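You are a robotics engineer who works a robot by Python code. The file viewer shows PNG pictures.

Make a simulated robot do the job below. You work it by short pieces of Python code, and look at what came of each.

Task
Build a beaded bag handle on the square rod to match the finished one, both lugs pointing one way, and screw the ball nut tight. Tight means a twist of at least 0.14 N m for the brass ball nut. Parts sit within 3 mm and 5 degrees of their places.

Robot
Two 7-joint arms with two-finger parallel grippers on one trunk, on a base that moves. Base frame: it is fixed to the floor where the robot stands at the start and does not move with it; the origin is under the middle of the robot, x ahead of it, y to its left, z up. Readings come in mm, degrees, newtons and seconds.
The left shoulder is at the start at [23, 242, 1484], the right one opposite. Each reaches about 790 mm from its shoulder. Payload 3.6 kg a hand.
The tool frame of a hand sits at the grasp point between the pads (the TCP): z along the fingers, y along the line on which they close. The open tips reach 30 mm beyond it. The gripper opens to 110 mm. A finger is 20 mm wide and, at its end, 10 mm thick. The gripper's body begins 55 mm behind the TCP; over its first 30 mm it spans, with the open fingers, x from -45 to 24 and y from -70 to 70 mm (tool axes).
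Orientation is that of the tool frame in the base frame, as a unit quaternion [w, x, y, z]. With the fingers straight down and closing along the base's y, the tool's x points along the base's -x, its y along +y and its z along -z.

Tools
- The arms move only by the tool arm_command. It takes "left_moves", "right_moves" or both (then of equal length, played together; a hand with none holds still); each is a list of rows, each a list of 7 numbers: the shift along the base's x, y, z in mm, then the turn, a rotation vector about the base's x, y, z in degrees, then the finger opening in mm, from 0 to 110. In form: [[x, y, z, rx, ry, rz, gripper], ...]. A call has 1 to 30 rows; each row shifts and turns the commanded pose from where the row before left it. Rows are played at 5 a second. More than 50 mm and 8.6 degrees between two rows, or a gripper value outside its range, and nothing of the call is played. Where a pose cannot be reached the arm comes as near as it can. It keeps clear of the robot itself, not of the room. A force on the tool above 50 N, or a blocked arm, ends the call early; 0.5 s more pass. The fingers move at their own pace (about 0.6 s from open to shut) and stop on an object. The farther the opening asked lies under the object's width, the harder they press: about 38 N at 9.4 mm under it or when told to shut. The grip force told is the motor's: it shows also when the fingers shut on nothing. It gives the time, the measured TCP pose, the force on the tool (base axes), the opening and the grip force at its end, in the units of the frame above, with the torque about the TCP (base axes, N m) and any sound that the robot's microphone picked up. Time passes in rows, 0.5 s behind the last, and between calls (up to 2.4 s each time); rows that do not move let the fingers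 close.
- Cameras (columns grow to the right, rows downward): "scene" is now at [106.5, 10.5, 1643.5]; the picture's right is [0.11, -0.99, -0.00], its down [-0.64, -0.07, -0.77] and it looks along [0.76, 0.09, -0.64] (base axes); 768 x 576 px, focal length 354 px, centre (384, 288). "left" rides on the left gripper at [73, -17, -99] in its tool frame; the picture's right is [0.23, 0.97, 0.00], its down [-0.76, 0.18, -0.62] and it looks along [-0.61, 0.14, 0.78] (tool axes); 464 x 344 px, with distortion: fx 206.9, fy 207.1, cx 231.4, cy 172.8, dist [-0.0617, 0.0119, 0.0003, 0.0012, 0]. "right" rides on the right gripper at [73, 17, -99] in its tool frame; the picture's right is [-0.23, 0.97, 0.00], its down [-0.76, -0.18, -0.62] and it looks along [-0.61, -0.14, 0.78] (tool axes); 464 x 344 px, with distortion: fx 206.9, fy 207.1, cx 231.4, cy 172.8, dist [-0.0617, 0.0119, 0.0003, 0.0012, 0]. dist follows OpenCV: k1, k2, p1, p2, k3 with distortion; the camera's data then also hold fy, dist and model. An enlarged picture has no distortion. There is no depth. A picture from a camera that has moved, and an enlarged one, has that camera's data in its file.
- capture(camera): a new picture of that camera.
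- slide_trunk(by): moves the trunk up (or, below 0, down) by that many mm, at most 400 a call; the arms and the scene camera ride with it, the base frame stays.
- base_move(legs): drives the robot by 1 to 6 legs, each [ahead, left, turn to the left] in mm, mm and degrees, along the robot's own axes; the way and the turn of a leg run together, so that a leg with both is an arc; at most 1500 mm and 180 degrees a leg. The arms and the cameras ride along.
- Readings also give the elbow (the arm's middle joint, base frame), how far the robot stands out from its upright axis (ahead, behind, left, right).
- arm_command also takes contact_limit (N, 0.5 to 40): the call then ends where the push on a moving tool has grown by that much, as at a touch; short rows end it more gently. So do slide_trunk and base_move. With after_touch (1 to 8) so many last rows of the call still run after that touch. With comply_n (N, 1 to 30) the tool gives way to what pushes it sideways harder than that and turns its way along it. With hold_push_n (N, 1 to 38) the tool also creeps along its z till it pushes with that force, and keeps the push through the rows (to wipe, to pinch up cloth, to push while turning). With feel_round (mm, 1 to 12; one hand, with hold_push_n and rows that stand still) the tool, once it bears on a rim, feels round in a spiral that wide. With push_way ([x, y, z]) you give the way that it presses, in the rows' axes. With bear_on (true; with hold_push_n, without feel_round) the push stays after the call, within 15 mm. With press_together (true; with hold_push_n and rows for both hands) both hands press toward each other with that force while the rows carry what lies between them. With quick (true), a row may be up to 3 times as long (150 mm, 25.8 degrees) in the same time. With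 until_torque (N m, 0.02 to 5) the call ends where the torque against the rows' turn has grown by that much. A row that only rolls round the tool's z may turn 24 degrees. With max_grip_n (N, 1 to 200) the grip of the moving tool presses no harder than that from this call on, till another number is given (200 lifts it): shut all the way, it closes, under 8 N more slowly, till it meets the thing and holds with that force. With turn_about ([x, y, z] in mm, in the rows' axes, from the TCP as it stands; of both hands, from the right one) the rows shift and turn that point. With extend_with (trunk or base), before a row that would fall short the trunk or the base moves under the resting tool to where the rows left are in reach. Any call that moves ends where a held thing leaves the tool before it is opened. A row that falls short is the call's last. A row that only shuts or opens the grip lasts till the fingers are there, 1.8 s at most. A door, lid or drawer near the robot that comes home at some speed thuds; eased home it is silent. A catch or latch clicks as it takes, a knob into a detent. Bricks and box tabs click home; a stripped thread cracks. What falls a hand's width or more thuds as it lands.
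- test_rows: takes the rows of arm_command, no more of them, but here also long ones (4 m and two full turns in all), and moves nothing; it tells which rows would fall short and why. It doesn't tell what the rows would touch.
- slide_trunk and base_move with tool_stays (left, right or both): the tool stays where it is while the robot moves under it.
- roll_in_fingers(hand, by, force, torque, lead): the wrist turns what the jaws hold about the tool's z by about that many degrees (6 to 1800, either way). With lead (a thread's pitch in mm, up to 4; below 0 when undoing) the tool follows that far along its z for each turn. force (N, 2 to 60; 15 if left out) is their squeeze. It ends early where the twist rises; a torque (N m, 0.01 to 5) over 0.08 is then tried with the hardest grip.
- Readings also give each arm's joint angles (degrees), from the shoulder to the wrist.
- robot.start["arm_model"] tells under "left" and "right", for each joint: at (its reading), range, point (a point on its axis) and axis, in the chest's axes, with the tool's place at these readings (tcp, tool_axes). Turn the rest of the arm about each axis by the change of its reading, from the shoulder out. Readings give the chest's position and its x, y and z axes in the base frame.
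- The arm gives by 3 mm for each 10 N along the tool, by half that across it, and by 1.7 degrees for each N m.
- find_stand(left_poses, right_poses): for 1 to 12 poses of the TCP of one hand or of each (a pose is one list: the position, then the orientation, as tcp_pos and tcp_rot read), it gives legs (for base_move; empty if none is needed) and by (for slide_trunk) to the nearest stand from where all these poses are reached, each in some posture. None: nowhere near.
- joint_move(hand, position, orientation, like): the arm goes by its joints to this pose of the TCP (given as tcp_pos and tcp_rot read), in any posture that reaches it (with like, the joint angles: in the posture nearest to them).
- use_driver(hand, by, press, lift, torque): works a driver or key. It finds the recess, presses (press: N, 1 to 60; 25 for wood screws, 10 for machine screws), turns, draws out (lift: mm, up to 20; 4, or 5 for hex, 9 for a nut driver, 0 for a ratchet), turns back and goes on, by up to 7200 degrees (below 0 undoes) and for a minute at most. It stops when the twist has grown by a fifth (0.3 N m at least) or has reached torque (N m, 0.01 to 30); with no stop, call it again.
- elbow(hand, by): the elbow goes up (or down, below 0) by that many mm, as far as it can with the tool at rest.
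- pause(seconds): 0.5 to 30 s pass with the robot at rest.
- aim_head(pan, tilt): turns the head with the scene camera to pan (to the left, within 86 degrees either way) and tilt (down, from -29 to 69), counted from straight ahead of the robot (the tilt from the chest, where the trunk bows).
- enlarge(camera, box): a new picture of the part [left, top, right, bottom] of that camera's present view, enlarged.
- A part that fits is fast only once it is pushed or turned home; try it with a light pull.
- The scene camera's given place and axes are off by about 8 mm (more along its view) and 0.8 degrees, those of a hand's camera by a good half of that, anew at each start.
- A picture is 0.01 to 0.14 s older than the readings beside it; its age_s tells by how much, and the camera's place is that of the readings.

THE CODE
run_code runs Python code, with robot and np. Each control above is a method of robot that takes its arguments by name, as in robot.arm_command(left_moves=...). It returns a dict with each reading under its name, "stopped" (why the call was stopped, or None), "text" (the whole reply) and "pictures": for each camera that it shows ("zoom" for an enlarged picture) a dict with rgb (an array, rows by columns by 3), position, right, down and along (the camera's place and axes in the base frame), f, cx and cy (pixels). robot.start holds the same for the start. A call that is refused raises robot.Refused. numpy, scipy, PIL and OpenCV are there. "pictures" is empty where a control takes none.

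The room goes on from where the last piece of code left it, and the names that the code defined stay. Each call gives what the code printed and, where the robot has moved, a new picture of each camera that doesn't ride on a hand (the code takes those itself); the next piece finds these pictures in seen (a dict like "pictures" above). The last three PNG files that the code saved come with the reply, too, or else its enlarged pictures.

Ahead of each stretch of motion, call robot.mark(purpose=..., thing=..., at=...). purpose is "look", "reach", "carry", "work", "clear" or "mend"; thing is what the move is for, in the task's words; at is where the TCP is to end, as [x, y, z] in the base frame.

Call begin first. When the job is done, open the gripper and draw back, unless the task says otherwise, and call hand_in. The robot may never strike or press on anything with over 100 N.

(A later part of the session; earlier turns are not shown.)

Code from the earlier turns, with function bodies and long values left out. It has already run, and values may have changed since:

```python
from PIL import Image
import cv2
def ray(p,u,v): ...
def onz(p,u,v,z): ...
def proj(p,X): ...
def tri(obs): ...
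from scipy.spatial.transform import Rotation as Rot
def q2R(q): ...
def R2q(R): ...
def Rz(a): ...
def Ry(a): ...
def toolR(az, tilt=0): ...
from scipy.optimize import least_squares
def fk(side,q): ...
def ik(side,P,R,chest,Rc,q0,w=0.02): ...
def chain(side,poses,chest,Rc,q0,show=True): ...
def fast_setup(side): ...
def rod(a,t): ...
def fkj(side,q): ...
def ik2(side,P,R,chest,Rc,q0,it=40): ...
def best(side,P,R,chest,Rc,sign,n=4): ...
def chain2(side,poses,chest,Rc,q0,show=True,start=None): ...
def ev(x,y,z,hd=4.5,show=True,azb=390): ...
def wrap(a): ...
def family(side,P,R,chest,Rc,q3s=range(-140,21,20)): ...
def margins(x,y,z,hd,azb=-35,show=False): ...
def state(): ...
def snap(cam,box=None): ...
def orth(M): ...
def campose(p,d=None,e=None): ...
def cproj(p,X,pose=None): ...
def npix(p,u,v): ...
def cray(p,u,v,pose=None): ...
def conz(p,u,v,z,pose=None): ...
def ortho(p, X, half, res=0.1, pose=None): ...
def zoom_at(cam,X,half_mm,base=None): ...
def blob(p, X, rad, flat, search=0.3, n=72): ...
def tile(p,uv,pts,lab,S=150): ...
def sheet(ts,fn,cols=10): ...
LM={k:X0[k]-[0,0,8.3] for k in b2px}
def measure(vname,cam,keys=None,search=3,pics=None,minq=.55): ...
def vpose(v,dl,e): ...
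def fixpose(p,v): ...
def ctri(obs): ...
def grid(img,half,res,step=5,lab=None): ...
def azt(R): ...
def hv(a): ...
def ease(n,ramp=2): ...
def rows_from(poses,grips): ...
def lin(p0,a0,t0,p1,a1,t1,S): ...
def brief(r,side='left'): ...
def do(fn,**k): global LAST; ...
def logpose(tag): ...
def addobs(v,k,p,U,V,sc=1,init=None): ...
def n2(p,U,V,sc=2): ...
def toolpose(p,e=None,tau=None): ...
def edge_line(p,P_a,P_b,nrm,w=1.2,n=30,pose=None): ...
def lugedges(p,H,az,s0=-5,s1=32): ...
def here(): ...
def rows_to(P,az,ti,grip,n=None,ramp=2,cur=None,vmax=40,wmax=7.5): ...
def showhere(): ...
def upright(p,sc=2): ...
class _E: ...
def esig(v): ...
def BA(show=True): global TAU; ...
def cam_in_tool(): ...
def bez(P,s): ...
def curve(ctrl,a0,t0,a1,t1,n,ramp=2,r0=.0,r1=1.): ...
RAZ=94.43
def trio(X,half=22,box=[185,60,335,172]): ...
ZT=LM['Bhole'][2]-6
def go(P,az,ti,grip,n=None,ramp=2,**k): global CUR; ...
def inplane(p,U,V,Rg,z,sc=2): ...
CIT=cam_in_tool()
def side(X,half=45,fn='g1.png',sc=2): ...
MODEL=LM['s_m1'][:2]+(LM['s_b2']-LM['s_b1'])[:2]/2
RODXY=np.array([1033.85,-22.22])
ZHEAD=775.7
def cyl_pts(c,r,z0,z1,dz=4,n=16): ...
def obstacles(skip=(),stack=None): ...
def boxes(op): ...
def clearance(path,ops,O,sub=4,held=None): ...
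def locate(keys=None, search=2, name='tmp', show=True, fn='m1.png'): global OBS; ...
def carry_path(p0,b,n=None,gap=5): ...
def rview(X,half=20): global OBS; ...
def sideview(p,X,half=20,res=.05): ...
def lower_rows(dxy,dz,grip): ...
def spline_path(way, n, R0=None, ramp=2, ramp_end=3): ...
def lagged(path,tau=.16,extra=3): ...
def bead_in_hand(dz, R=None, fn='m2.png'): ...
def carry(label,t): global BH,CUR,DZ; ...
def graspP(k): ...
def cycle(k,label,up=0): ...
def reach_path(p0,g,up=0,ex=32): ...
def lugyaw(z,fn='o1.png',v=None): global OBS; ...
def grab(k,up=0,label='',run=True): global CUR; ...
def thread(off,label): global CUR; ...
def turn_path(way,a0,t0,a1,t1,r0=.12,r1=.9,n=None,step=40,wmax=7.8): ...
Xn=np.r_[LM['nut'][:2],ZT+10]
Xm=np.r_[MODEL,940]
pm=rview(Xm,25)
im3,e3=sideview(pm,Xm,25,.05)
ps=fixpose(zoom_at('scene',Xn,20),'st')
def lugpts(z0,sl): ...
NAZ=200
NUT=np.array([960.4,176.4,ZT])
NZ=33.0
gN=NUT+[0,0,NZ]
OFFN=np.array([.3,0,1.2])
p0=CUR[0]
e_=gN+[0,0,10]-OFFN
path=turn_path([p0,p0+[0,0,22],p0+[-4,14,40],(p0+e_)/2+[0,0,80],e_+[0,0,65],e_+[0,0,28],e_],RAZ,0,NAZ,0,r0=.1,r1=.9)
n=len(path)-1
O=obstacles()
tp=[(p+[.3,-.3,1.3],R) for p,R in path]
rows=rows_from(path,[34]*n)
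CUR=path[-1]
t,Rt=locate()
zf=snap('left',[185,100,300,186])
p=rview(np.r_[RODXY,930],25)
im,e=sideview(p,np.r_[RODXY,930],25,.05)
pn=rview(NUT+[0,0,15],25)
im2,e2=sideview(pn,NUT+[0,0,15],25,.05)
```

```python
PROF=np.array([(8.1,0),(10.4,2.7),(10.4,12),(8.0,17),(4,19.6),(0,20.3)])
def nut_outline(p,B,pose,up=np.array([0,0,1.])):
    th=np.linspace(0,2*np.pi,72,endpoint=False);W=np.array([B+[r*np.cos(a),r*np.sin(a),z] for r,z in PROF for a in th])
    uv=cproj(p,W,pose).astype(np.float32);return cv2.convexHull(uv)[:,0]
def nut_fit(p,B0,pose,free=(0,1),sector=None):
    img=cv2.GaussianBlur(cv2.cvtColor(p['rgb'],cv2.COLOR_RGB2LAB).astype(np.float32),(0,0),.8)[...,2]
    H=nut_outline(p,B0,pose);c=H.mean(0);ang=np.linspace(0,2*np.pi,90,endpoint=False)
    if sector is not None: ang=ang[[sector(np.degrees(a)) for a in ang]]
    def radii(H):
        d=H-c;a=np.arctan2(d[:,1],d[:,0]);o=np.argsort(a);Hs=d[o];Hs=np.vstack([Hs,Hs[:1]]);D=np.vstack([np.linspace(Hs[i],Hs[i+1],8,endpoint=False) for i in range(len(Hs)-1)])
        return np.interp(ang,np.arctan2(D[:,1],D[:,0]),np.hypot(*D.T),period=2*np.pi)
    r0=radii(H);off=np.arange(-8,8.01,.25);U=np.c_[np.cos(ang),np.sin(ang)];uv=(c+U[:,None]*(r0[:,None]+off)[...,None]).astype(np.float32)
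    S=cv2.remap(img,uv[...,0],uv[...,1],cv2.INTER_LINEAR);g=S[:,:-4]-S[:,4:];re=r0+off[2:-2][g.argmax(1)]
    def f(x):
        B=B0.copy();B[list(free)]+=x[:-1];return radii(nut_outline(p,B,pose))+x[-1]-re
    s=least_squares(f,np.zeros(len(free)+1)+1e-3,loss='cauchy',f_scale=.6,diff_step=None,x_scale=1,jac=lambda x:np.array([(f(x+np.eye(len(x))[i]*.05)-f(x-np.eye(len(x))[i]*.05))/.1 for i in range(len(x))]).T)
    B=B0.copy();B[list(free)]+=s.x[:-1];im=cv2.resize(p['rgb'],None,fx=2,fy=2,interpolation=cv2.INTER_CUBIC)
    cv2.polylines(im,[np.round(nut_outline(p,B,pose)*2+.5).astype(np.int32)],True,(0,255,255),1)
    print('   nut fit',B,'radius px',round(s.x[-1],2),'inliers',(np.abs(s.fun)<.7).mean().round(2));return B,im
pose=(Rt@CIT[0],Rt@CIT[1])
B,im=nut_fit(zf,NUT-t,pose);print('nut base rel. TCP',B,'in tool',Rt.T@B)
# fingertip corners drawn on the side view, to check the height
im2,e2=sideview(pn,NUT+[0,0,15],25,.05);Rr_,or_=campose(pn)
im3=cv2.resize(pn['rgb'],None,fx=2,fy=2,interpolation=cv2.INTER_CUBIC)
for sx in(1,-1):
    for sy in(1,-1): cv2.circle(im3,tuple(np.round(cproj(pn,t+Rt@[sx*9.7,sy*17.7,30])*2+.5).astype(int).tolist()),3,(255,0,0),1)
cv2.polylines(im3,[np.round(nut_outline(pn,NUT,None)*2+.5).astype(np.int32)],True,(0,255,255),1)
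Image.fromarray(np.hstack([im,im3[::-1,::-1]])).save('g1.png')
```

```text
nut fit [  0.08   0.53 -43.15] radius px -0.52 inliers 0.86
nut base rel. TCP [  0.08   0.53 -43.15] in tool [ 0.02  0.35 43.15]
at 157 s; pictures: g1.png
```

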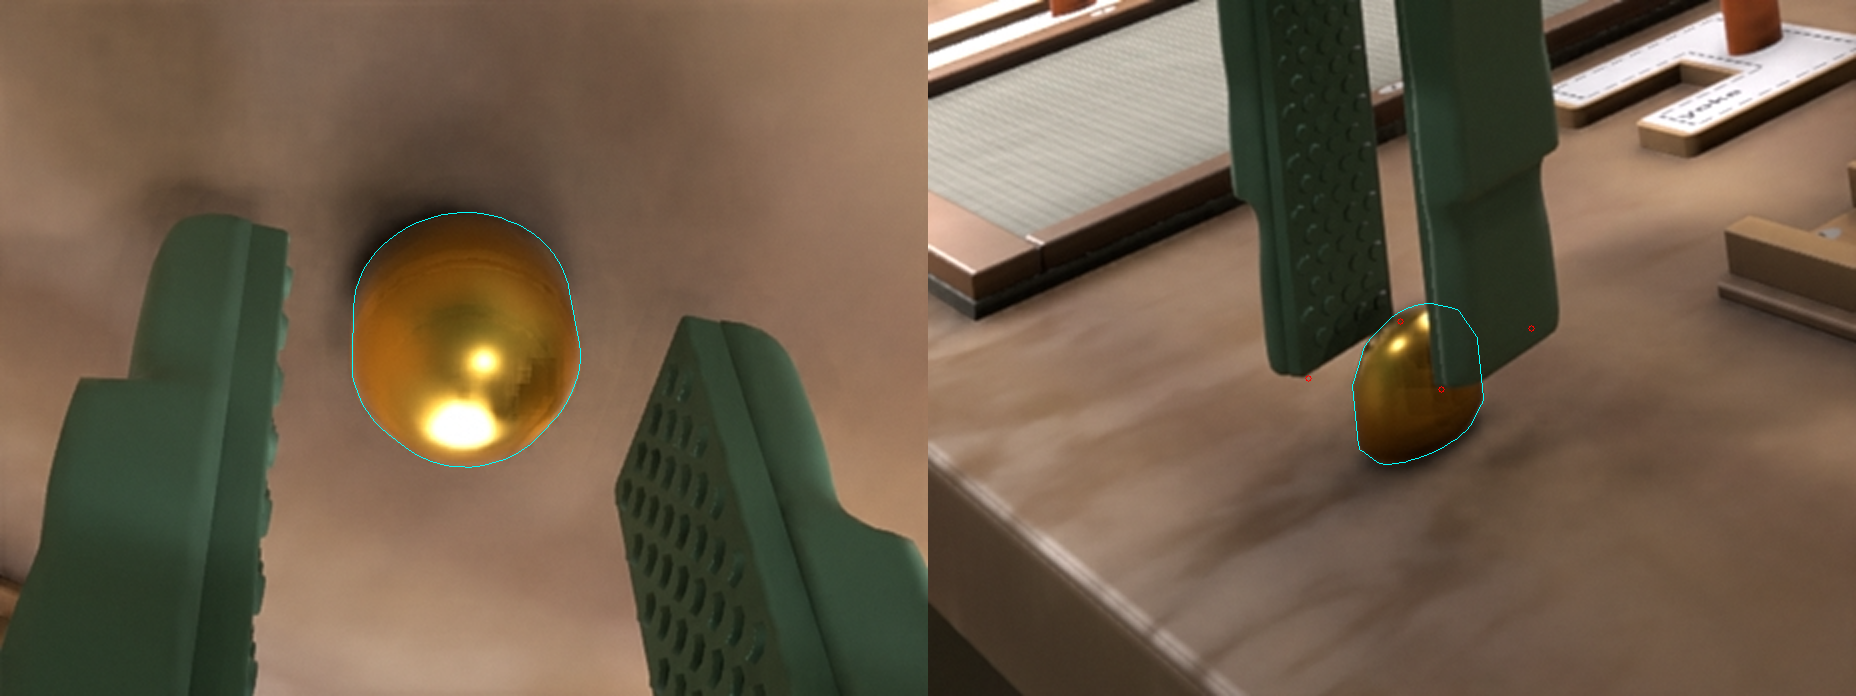

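View /workdir/runs/start0/g2.png

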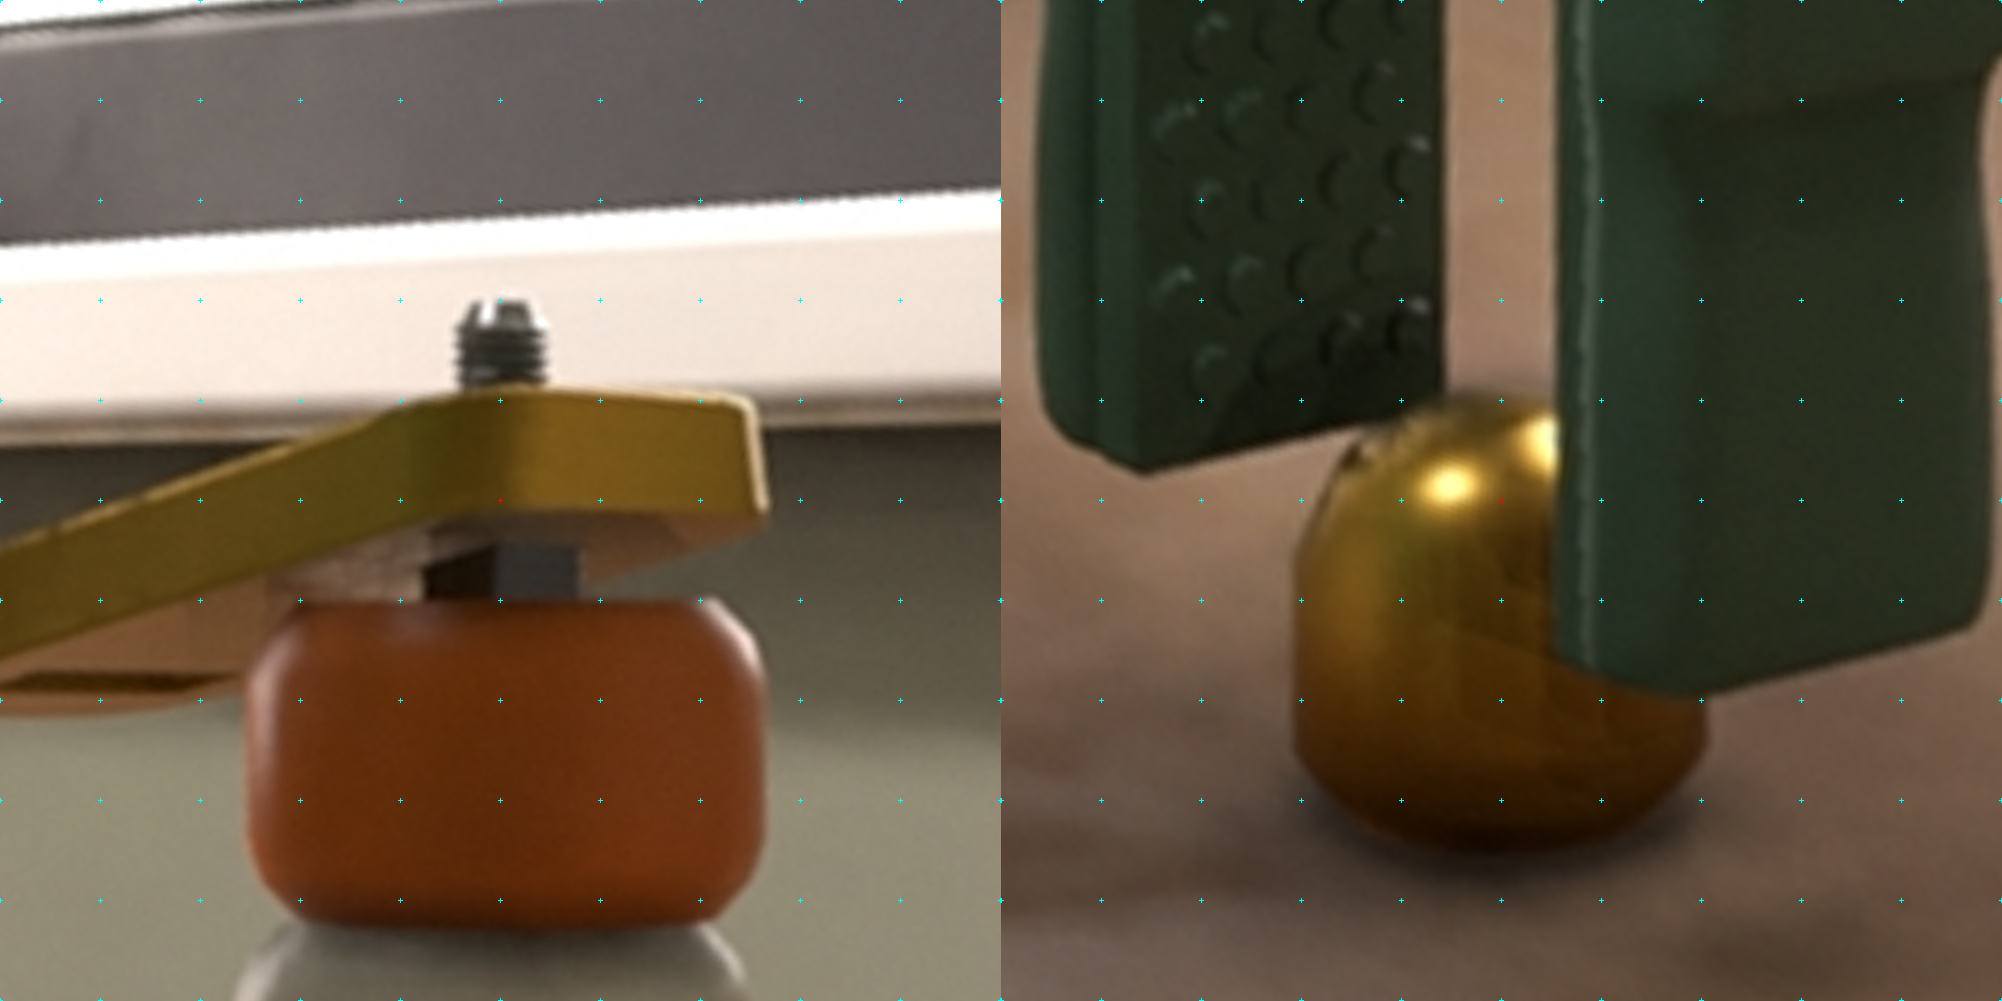

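```python
rv=np.degrees(Rot.from_matrix(toolR(NAZ,.2)@toolR(NAZ,0).T).as_rotvec())
rows=[[.2,.5,-4,*map(float,rv),33],[0,0,-4,0,0,0,33],[0,0,-2.4,0,0,0,33],[0,0,0,0,0,0,33],[0,0,0,0,0,0,13]]
r=do(robot.arm_command,left_moves=rows);CUR=(CUR[0]+np.sum(rows,0)[:3],CUR[1])
zf=snap('left',[185,100,300,186]);Rt=toolR(NAZ,-.05);pose=(Rt@CIT[0],Rt@CIT[1])
SEC=lambda a: (55<a<125) or (235<a<305)
B,im=nut_fit(zf,np.array([0,0,-32.9]),pose,sector=lambda a:(40<a<140) or (220<a<320));print(Rt.T@B)
pn=rview(NUT+[0,0,10],25);im2,e2=sideview(pn,NUT+[0,0,10],17.4,.05)
Image.fromarray(np.hstack([im,grid(im2,17.4,.05)[:696]])).save('g1.png')
```

```text
t 157.8 stop None | tcp [961.8, 174.9, 791.4] az/tilt/roll [-159.96    0.3     0.29] F [1.2, -0.2, 0.0] M [-0.01, 0.02, 0.03] w 20.3 gf 27.7 q [77.1, 31.1, -122.6, 117.1, 73.7, -74.5, 145.0]
   ["left joints allow a turn about the tool's z of: [330.0, -30.0]"]
   nut fit [  0.77   0.16 -32.9 ] radius px 0.02 inliers 0.94
[-0.75 -0.11 32.9 ]
at 158 s; pictures: scene, g1.png
```

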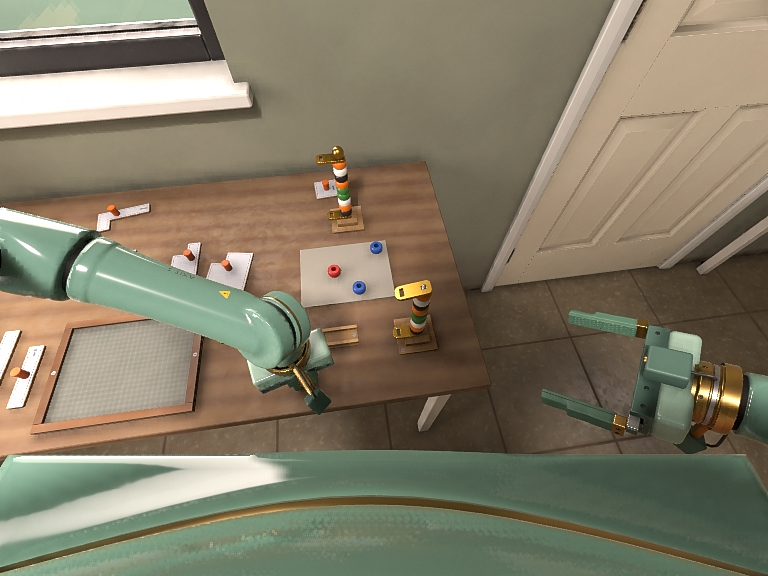

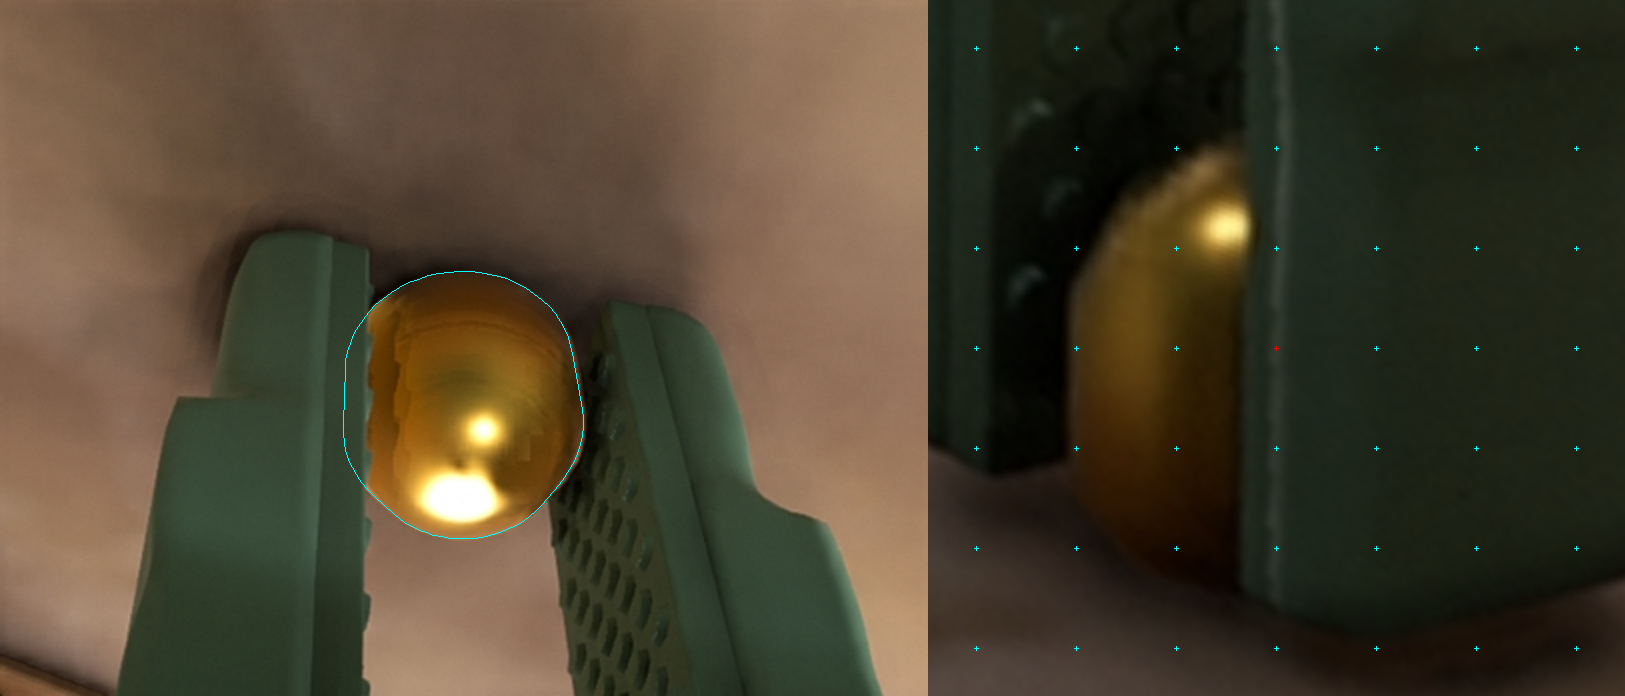

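```python
NT=np.array([-.52,-.05,32.5]);ZFN=zf
p0=CUR[0];R1=toolR(NAZ,0);p1=np.r_[RODXY,945]-R1@NT-np.array([.4,-.4,1.3]);d=(p0-p1)*[1,1,0];D=np.linalg.norm(d);d/=D
path=turn_path([p0,p0+[0,0,35],p0+[0,0,125]-d*D*.06,p1+d*D*.42+[0,0,22],p1+d*8+[0,0,24],p1],NAZ,0,NAZ,0,step=36);n=len(path)-1
NB=((-10.5,10.5),(-10.5,10.5),(12,33));O=obstacles(skip=['nut']);O['lug']=lugpts(927.3,-.21)
print(clearance(path[:-2],21,O,held=NB),clearance(lagged(path)[:-10],21,O,sub=2,held=NB),n)
rows=rows_from(path,[13]*n);print(robot.test_rows(left_moves=rows)['text'])
robot.mark(purpose='carry',thing='ball nut',at=(p1-[0,0,7]).tolist())
r=do(robot.arm_command,left_moves=rows);CUR=path[-1]
t,Rt=locate()
zf=snap('left',[185,100,300,186]);pose=(Rt@CIT[0],Rt@CIT[1]);B,im=nut_fit(zf,np.array([0,0,-32.5]),pose,sector=lambda a:(40<a<140) or (220<a<320));print(Rt.T@B,'nut foot - tip',t+B-np.r_[RODXY,940])
p=rview(np.r_[RODXY,945],20);im2,e=sideview(p,np.r_[RODXY,945],20,.05)
Image.fromarray(im).save('g1.png');Image.fromarray(grid(im2,20,.05)).save('g2.png')
```

```text
{'rod': (16.3, 12, 9), 'lug': (22.1, 12, 9)} {'rod': (21.8, 24, 1)} 14
every row is in reach
t 161.2 stop None | tcp [1035.2, -24.0, 977.9] az/tilt/roll [-159.85    0.3     0.29] F [1.7, 0.0, -0.6] M [-0.01, -0.02, -0.01] w 19.9 gf 22.8 q [100.7, 0.6, -106.5, 95.4, 118.9, -87.1, 143.1]
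   ["left joints allow a turn about the tool's z of: [350.0, -70.0]"]
   located [1033.67  -22.54  976.94] [-159.91    0.24    0.16] sd [0.39 0.29 0.35] off cmd [ 0.73 -0.59  0.74] ['s_ch1', 's_ch2', 's_b1', 's_b2'] res 0.04
   nut fit [ -0.02  -0.3  -32.5 ] radius px 1.46 inliers 0.56
[-0.02 -0.37 32.5 ] nut foot - tip [-0.19 -0.62  4.44]
at 161 s; pictures: scene, m1.png, g1.png, g2.png
```

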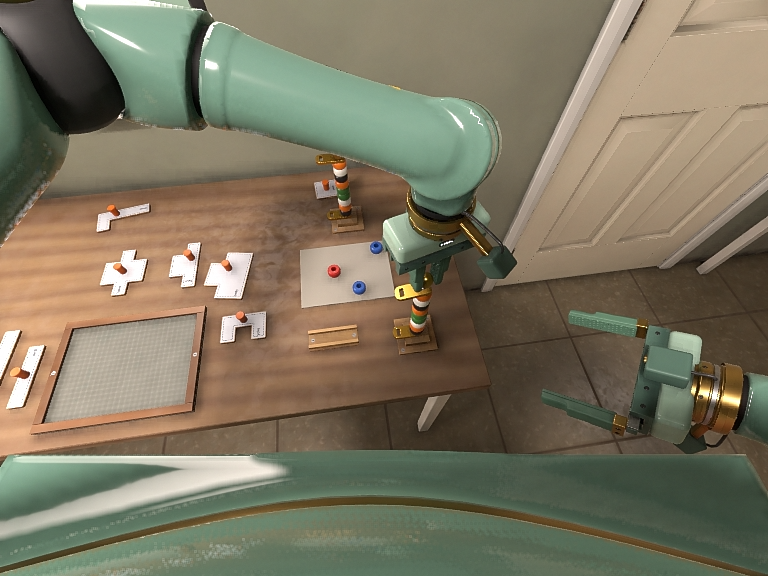

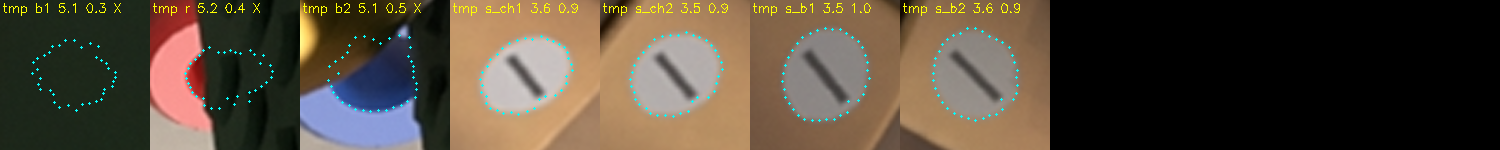

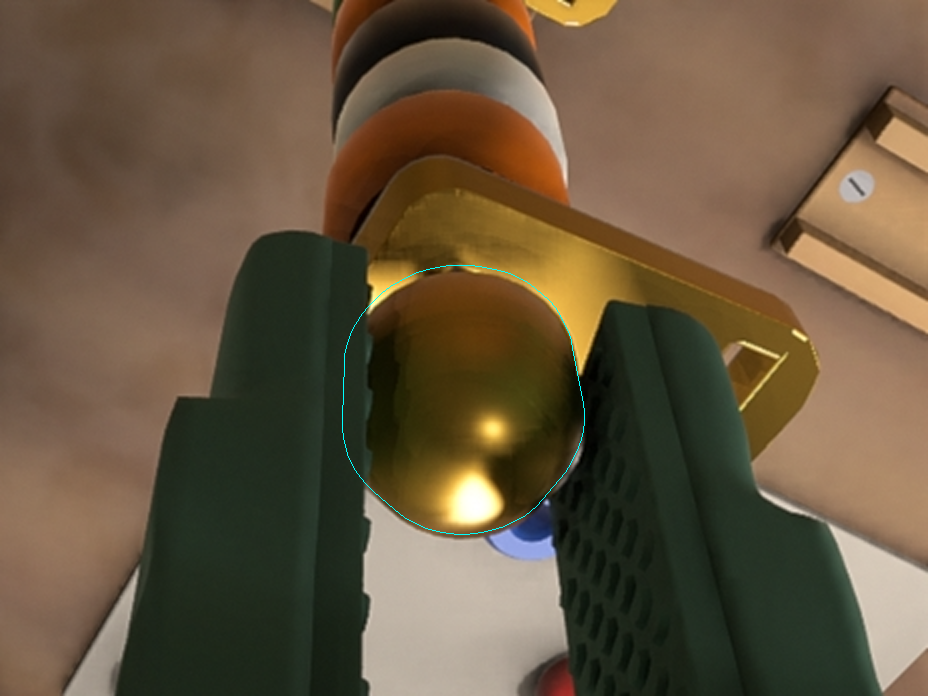

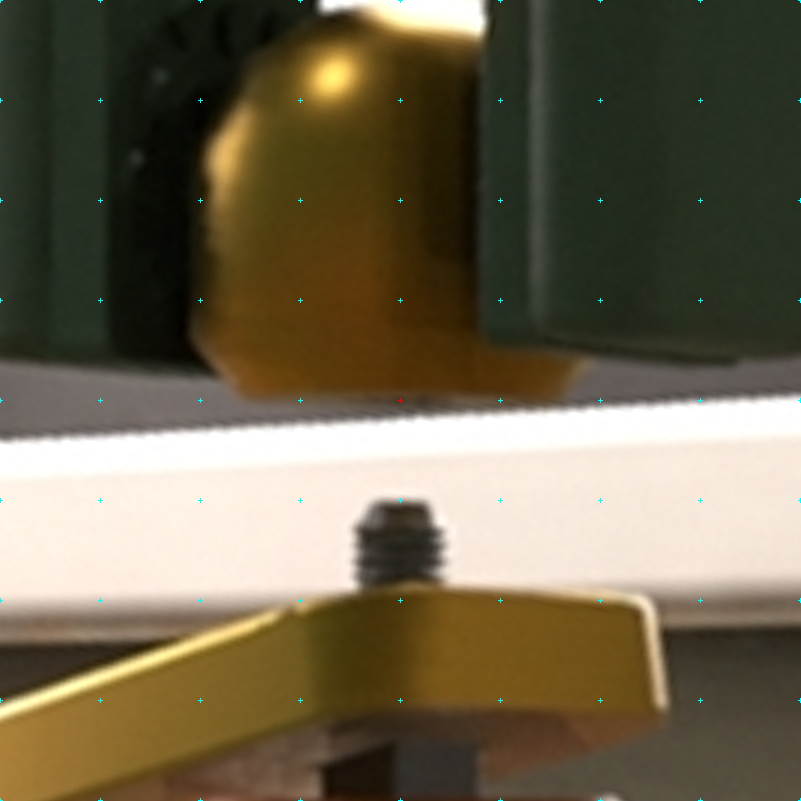

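```python
rows=[[-.1,.05,-2.5,0,0,0,13],[0,0,-2,0,0,0,13]]+[[0,0,-1,0,0,0,13]]*7
r=do(robot.arm_command,left_moves=rows,contact_limit=2.5);print(r['text'])
def nutview(fn='g2.png',zc=940):
    p=rview(np.r_[RODXY,zc],20);im2,e=sideview(p,np.r_[RODXY,zc],22,.05);im2=grid(im2,22,.05);Image.fromarray(im2).save(fn);return im2
nutview();Image.fromarray(snap('left',[185,100,300,186])['rgb']).resize((928,696),Image.BICUBIC).save('g1.png')
```

```text
t 163.8 stop stopped in row 9 (left hand): the force on the tool changed by as much as was asked; the commanded pose now lies on the row's line, as far along as the tool got | tcp [1034.3, -25.2, 967.2] az/tilt/roll [-159.85    0.19    0.27] F [-0.1, 0.4, 0.8] M [0.03, 0.03, 0.0] w 19.8 gf 23.2 q [99.4, 0.3, -107.3, 94.8, 117.3, -86.2, 142.8]
   ["left joints allow a turn about the tool's z of: [340.0, -70.0]", "stopped in row 9 (left hand): the force on the tool changed by as much as was asked; the commanded pose now lies on the row's line, as far along as the tool got"]
clock: 163.8
left_tcp_pos: [1034.3, -25.2, 967.2]
left_tcp_rot: [-0.002, -0.175, 0.985, 0.002]
left_force: [-0.1, 0.4, 0.8]
left_moment: [0.03, 0.03, 0.0]
left_grip_width: 19.8
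left_gripper_force: 23.2
left_joint angles: [99.4, 0.3, -107.3, 94.8, 117.3, -86.2, 142.8]
left_elbow: [1044.2, 253.7, 1246.4]
right_tcp_pos: [907.7, -199.6, 953.5]
right_tcp_rot: [0.475, -0.394, 0.745, 0.254]
right_force: [0.2, -0.2, -1.1]
right_moment: [-0.01, -0.01, 0.01]
right_grip_width: 110.0
right_gripper_force: 0.2
right_joint angles: [-47.1, 45.7, 21.2, 136.2, 116.4, -49.5, -57.6]
right_elbow: [533.9, -403.8, 1088.5]
left joints allow a turn about the tool's z of: [340.0, -70.0]
trunk travel left (down, up): [-350.0, 413.0]
robot x, y, heading: [659.3, 62.4, -3.9]
stands out: [443.0, 315.0, 303.0, 549.0]
chest position: [698.1, 60.2, 1235.8]
chest axes: [[0.9919, -0.0689, -0.1069], [0.0693, 0.9976, 0.0002], [0.1066, -0.0076, 0.9943]]
head pan, tilt: [-0.1, 59.9]
stopped in row 9 (left hand): the force on the tool changed by as much as was asked; the commanded pose now lies on the row's line, as far along as the tool got
at 164 s; pictures: scene, g2.png, g1.png
```

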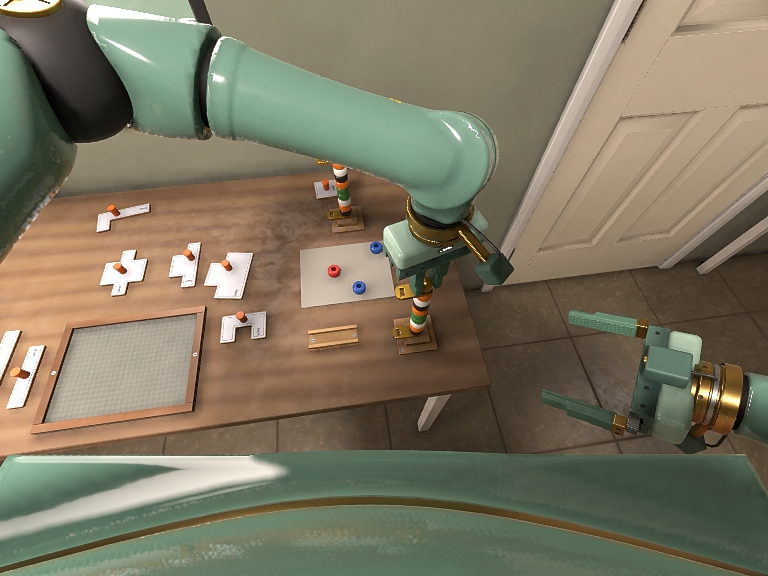

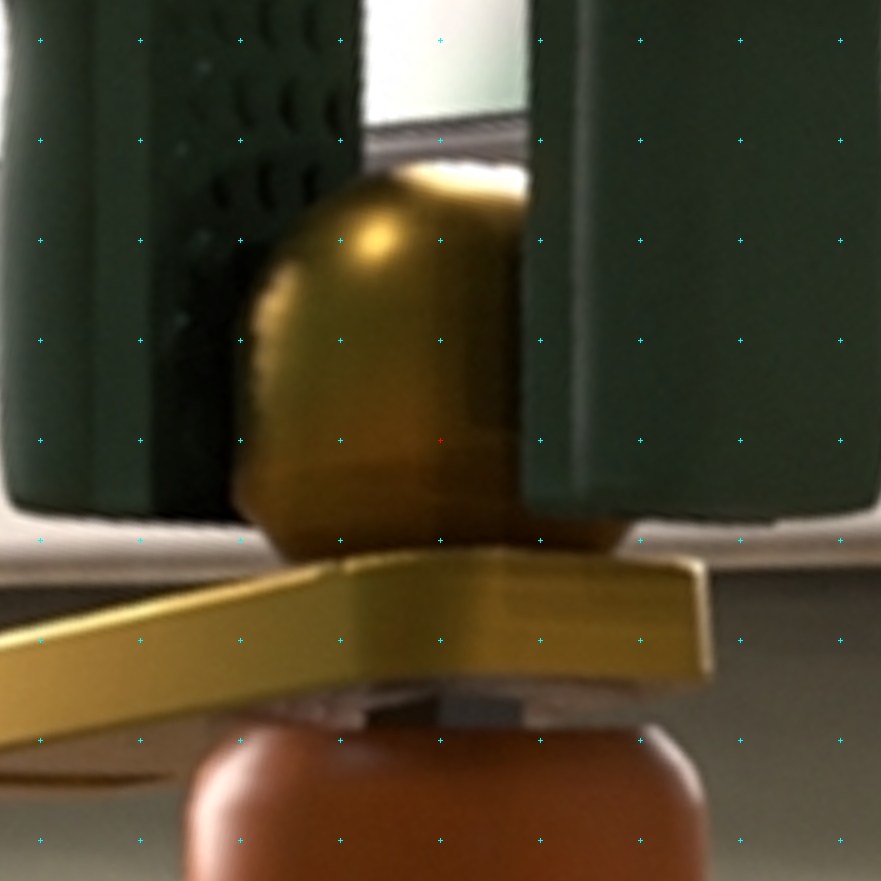

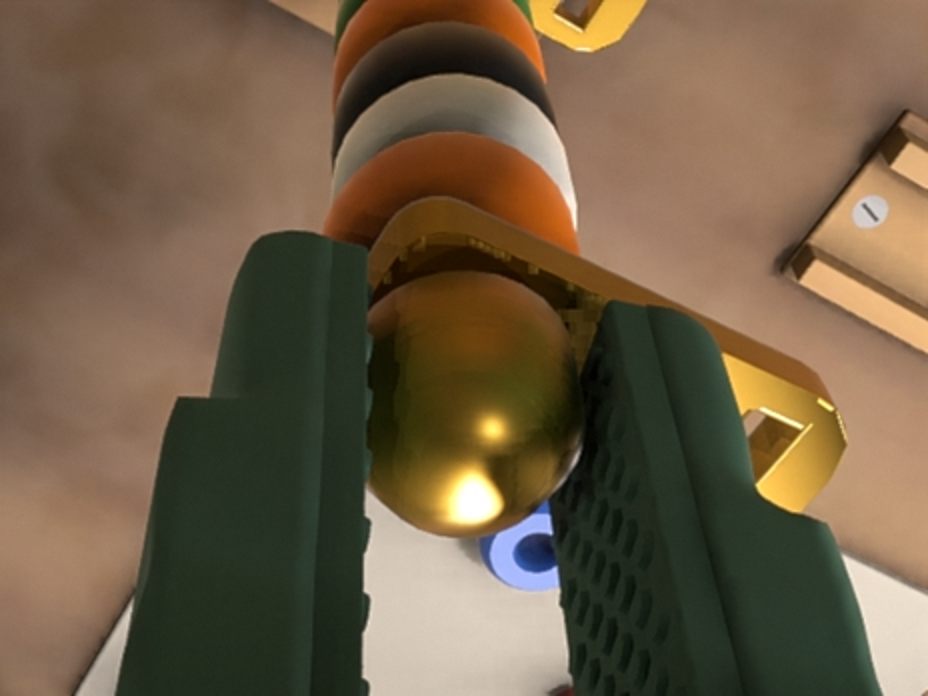

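```python
robot.mark(purpose='work',thing='ball nut',at=[1033.6,-22.3,964.2])
rows=[[0,0,0,0,0,-a,13] for a in [8,16]+[22]*11+[14]]
print(robot.test_rows(left_moves=rows)['text'])
r=do(robot.arm_command,left_moves=rows,hold_push_n=4,until_torque=.12)
nutview();Image.fromarray(snap('left',[185,100,300,186])['rgb']).resize((928,696),Image.BICUBIC).save('g1.png')
```

```text
every row is in reach
t 167.1 stop None | tcp [1033.0, -23.9, 966.6] az/tilt/roll [-79.86  -0.22  -0.26] F [1.3, 0.0, 1.8] M [0.01, -0.07, 0.03] w 19.8 gf 23.6 q [71.9, 1.9, -78.9, 95.3, 111.3, -127.0, -122.2]
   ["left joints allow a turn about the tool's z of: [60.0, -350.0]"]
at 167 s; pictures: scene, g2.png, g1.png
```

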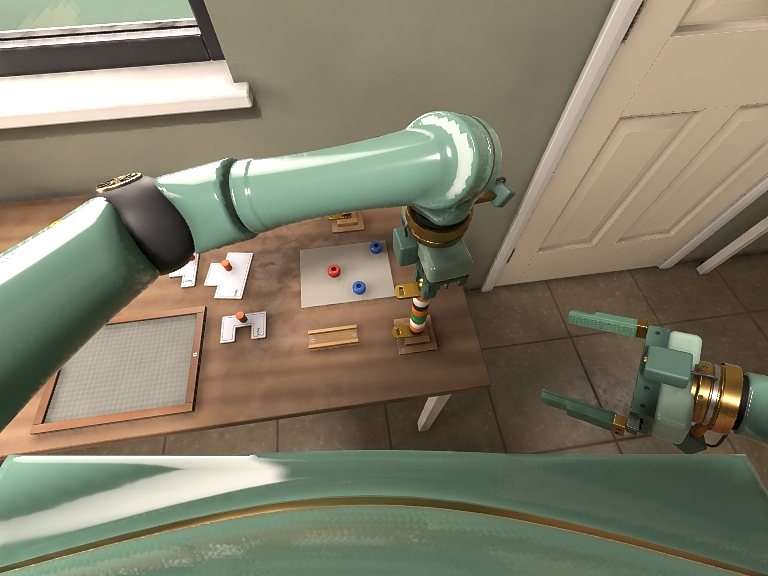

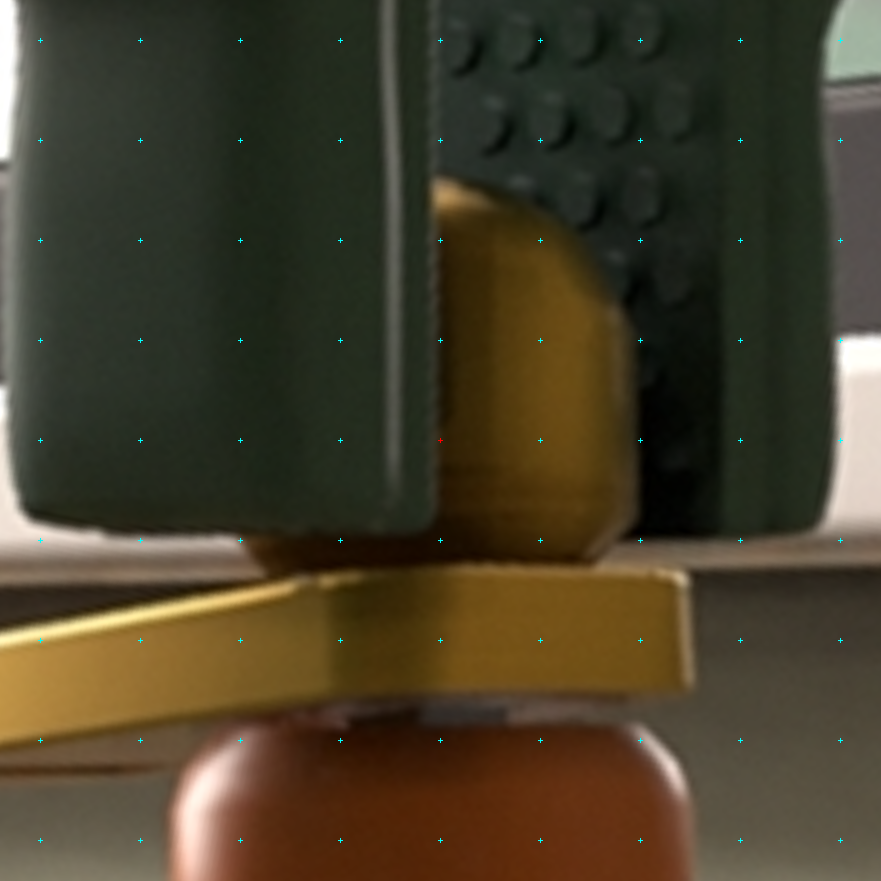

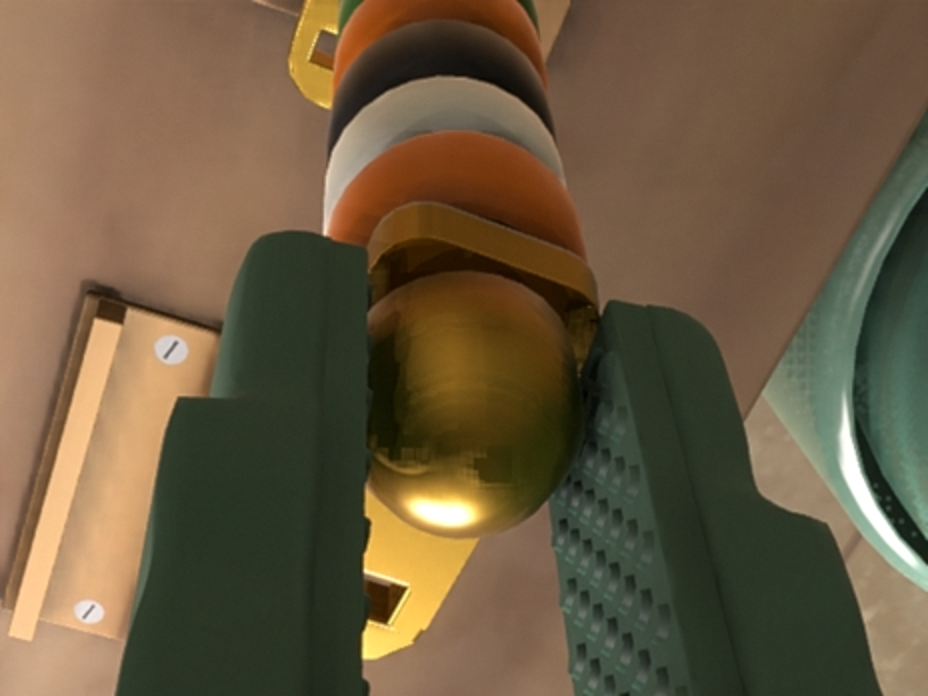

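```python
r=do(robot.roll_in_fingers,hand='left',by=900,force=15,torque=.18,lead=.9)
print({k:v for k,v in r.items() if k not in('text','pictures') and not k.startswith(('right_','left_'))})
nutview();Image.fromarray(snap('left',[185,100,300,186])['rgb']).resize((928,696),Image.BICUBIC).save('g1.png')
```

```text
t 218.9 stop None | tcp [1036.1, -23.6, 965.4] az/tilt/roll [-80.67  -0.3    0.71] F [0.3, -0.7, 0.2] M [-0.01, 0.02, -0.04] w 32.5 gf 0.1 q [82.8, 3.0, -90.3, 94.6, 112.7, -109.9, -129.7]
   ['fingers rolled: 900.0', 'strokes: 6']
{'stopped': None, 'clock': 218.9, 'trunk travel left (down, up)': [-350.0, 413.0], 'robot x, y, heading': [659.3, 62.4, -3.9], 'stands out': [445.0, 315.0, 303.0, 549.0], 'chest position': [698.2, 60.2, 1235.8], 'chest axes': [[0.9919, -0.0689, -0.107], [0.0693, 0.9976, 0.0002], [0.1067, -0.0076, 0.9943]], 'head pan, tilt': [-0.1, 59.9], 'fingers rolled': 900.0, 'strokes': 6}
at 219 s; pictures: scene, g2.png, g1.png
```

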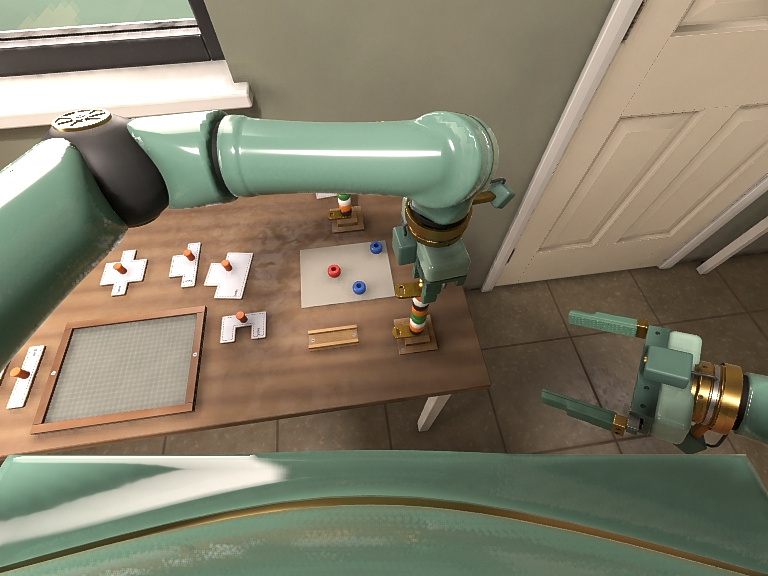

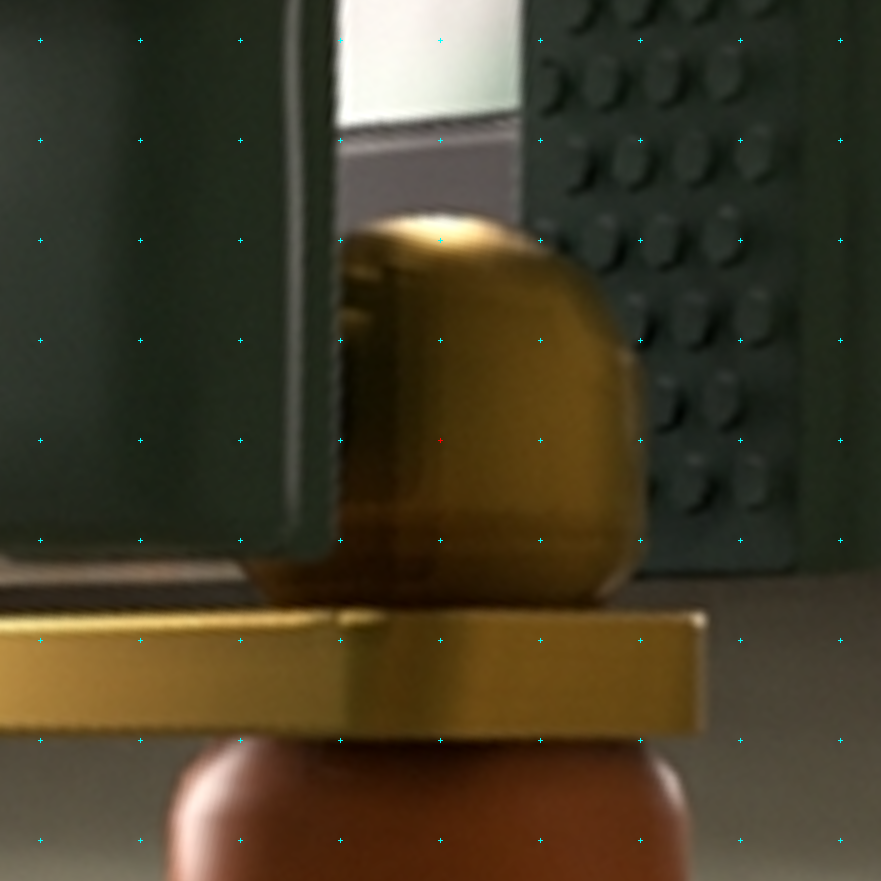

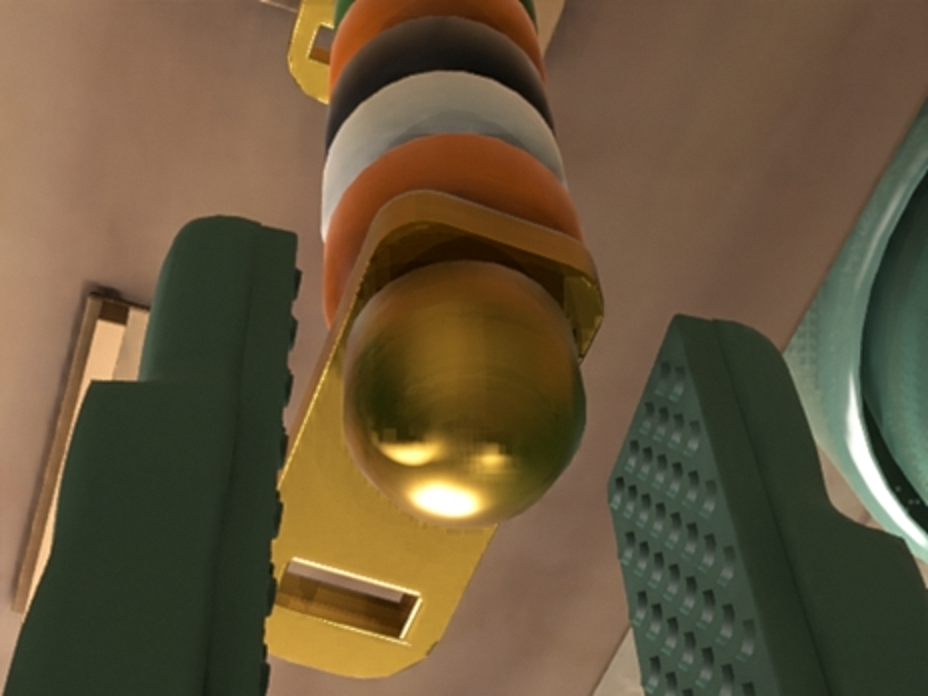

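```python
r=do(robot.roll_in_fingers,hand='left',by=450,force=15,torque=.18,lead=.8)
print(r['text'].split('\n')[-5:])
nutview();Image.fromarray(snap('left',[185,100,300,186])['rgb']).resize((928,696),Image.BICUBIC).save('g1.png')
```

```text
t 268.5 stop the twist at the wrist rose to the torque asked for | tcp [1036.2, -24.0, 964.9] az/tilt/roll [38.79 -0.2  -1.16] F [0.4, 0.0, 0.4] M [0.01, -0.02, -0.02] w 33.0 gf 0.1 q [97.2, 0.6, -105.4, 93.9, 117.3, -89.6, -17.9]
   ['fingers rolled: 412.0', 'strokes: 7', 'stopped: the twist at the wrist rose to the torque asked for']
['chest axes: [[0.9919, -0.0689, -0.107], [0.0693, 0.9976, 0.0002], [0.1067, -0.0076, 0.9943]]', 'head pan, tilt: [-0.1, 59.9]', 'fingers rolled: 412.0', 'strokes: 7', 'stopped: the twist at the wrist rose to the torque asked for']
at 269 s; pictures: scene, g2.png, g1.png
```

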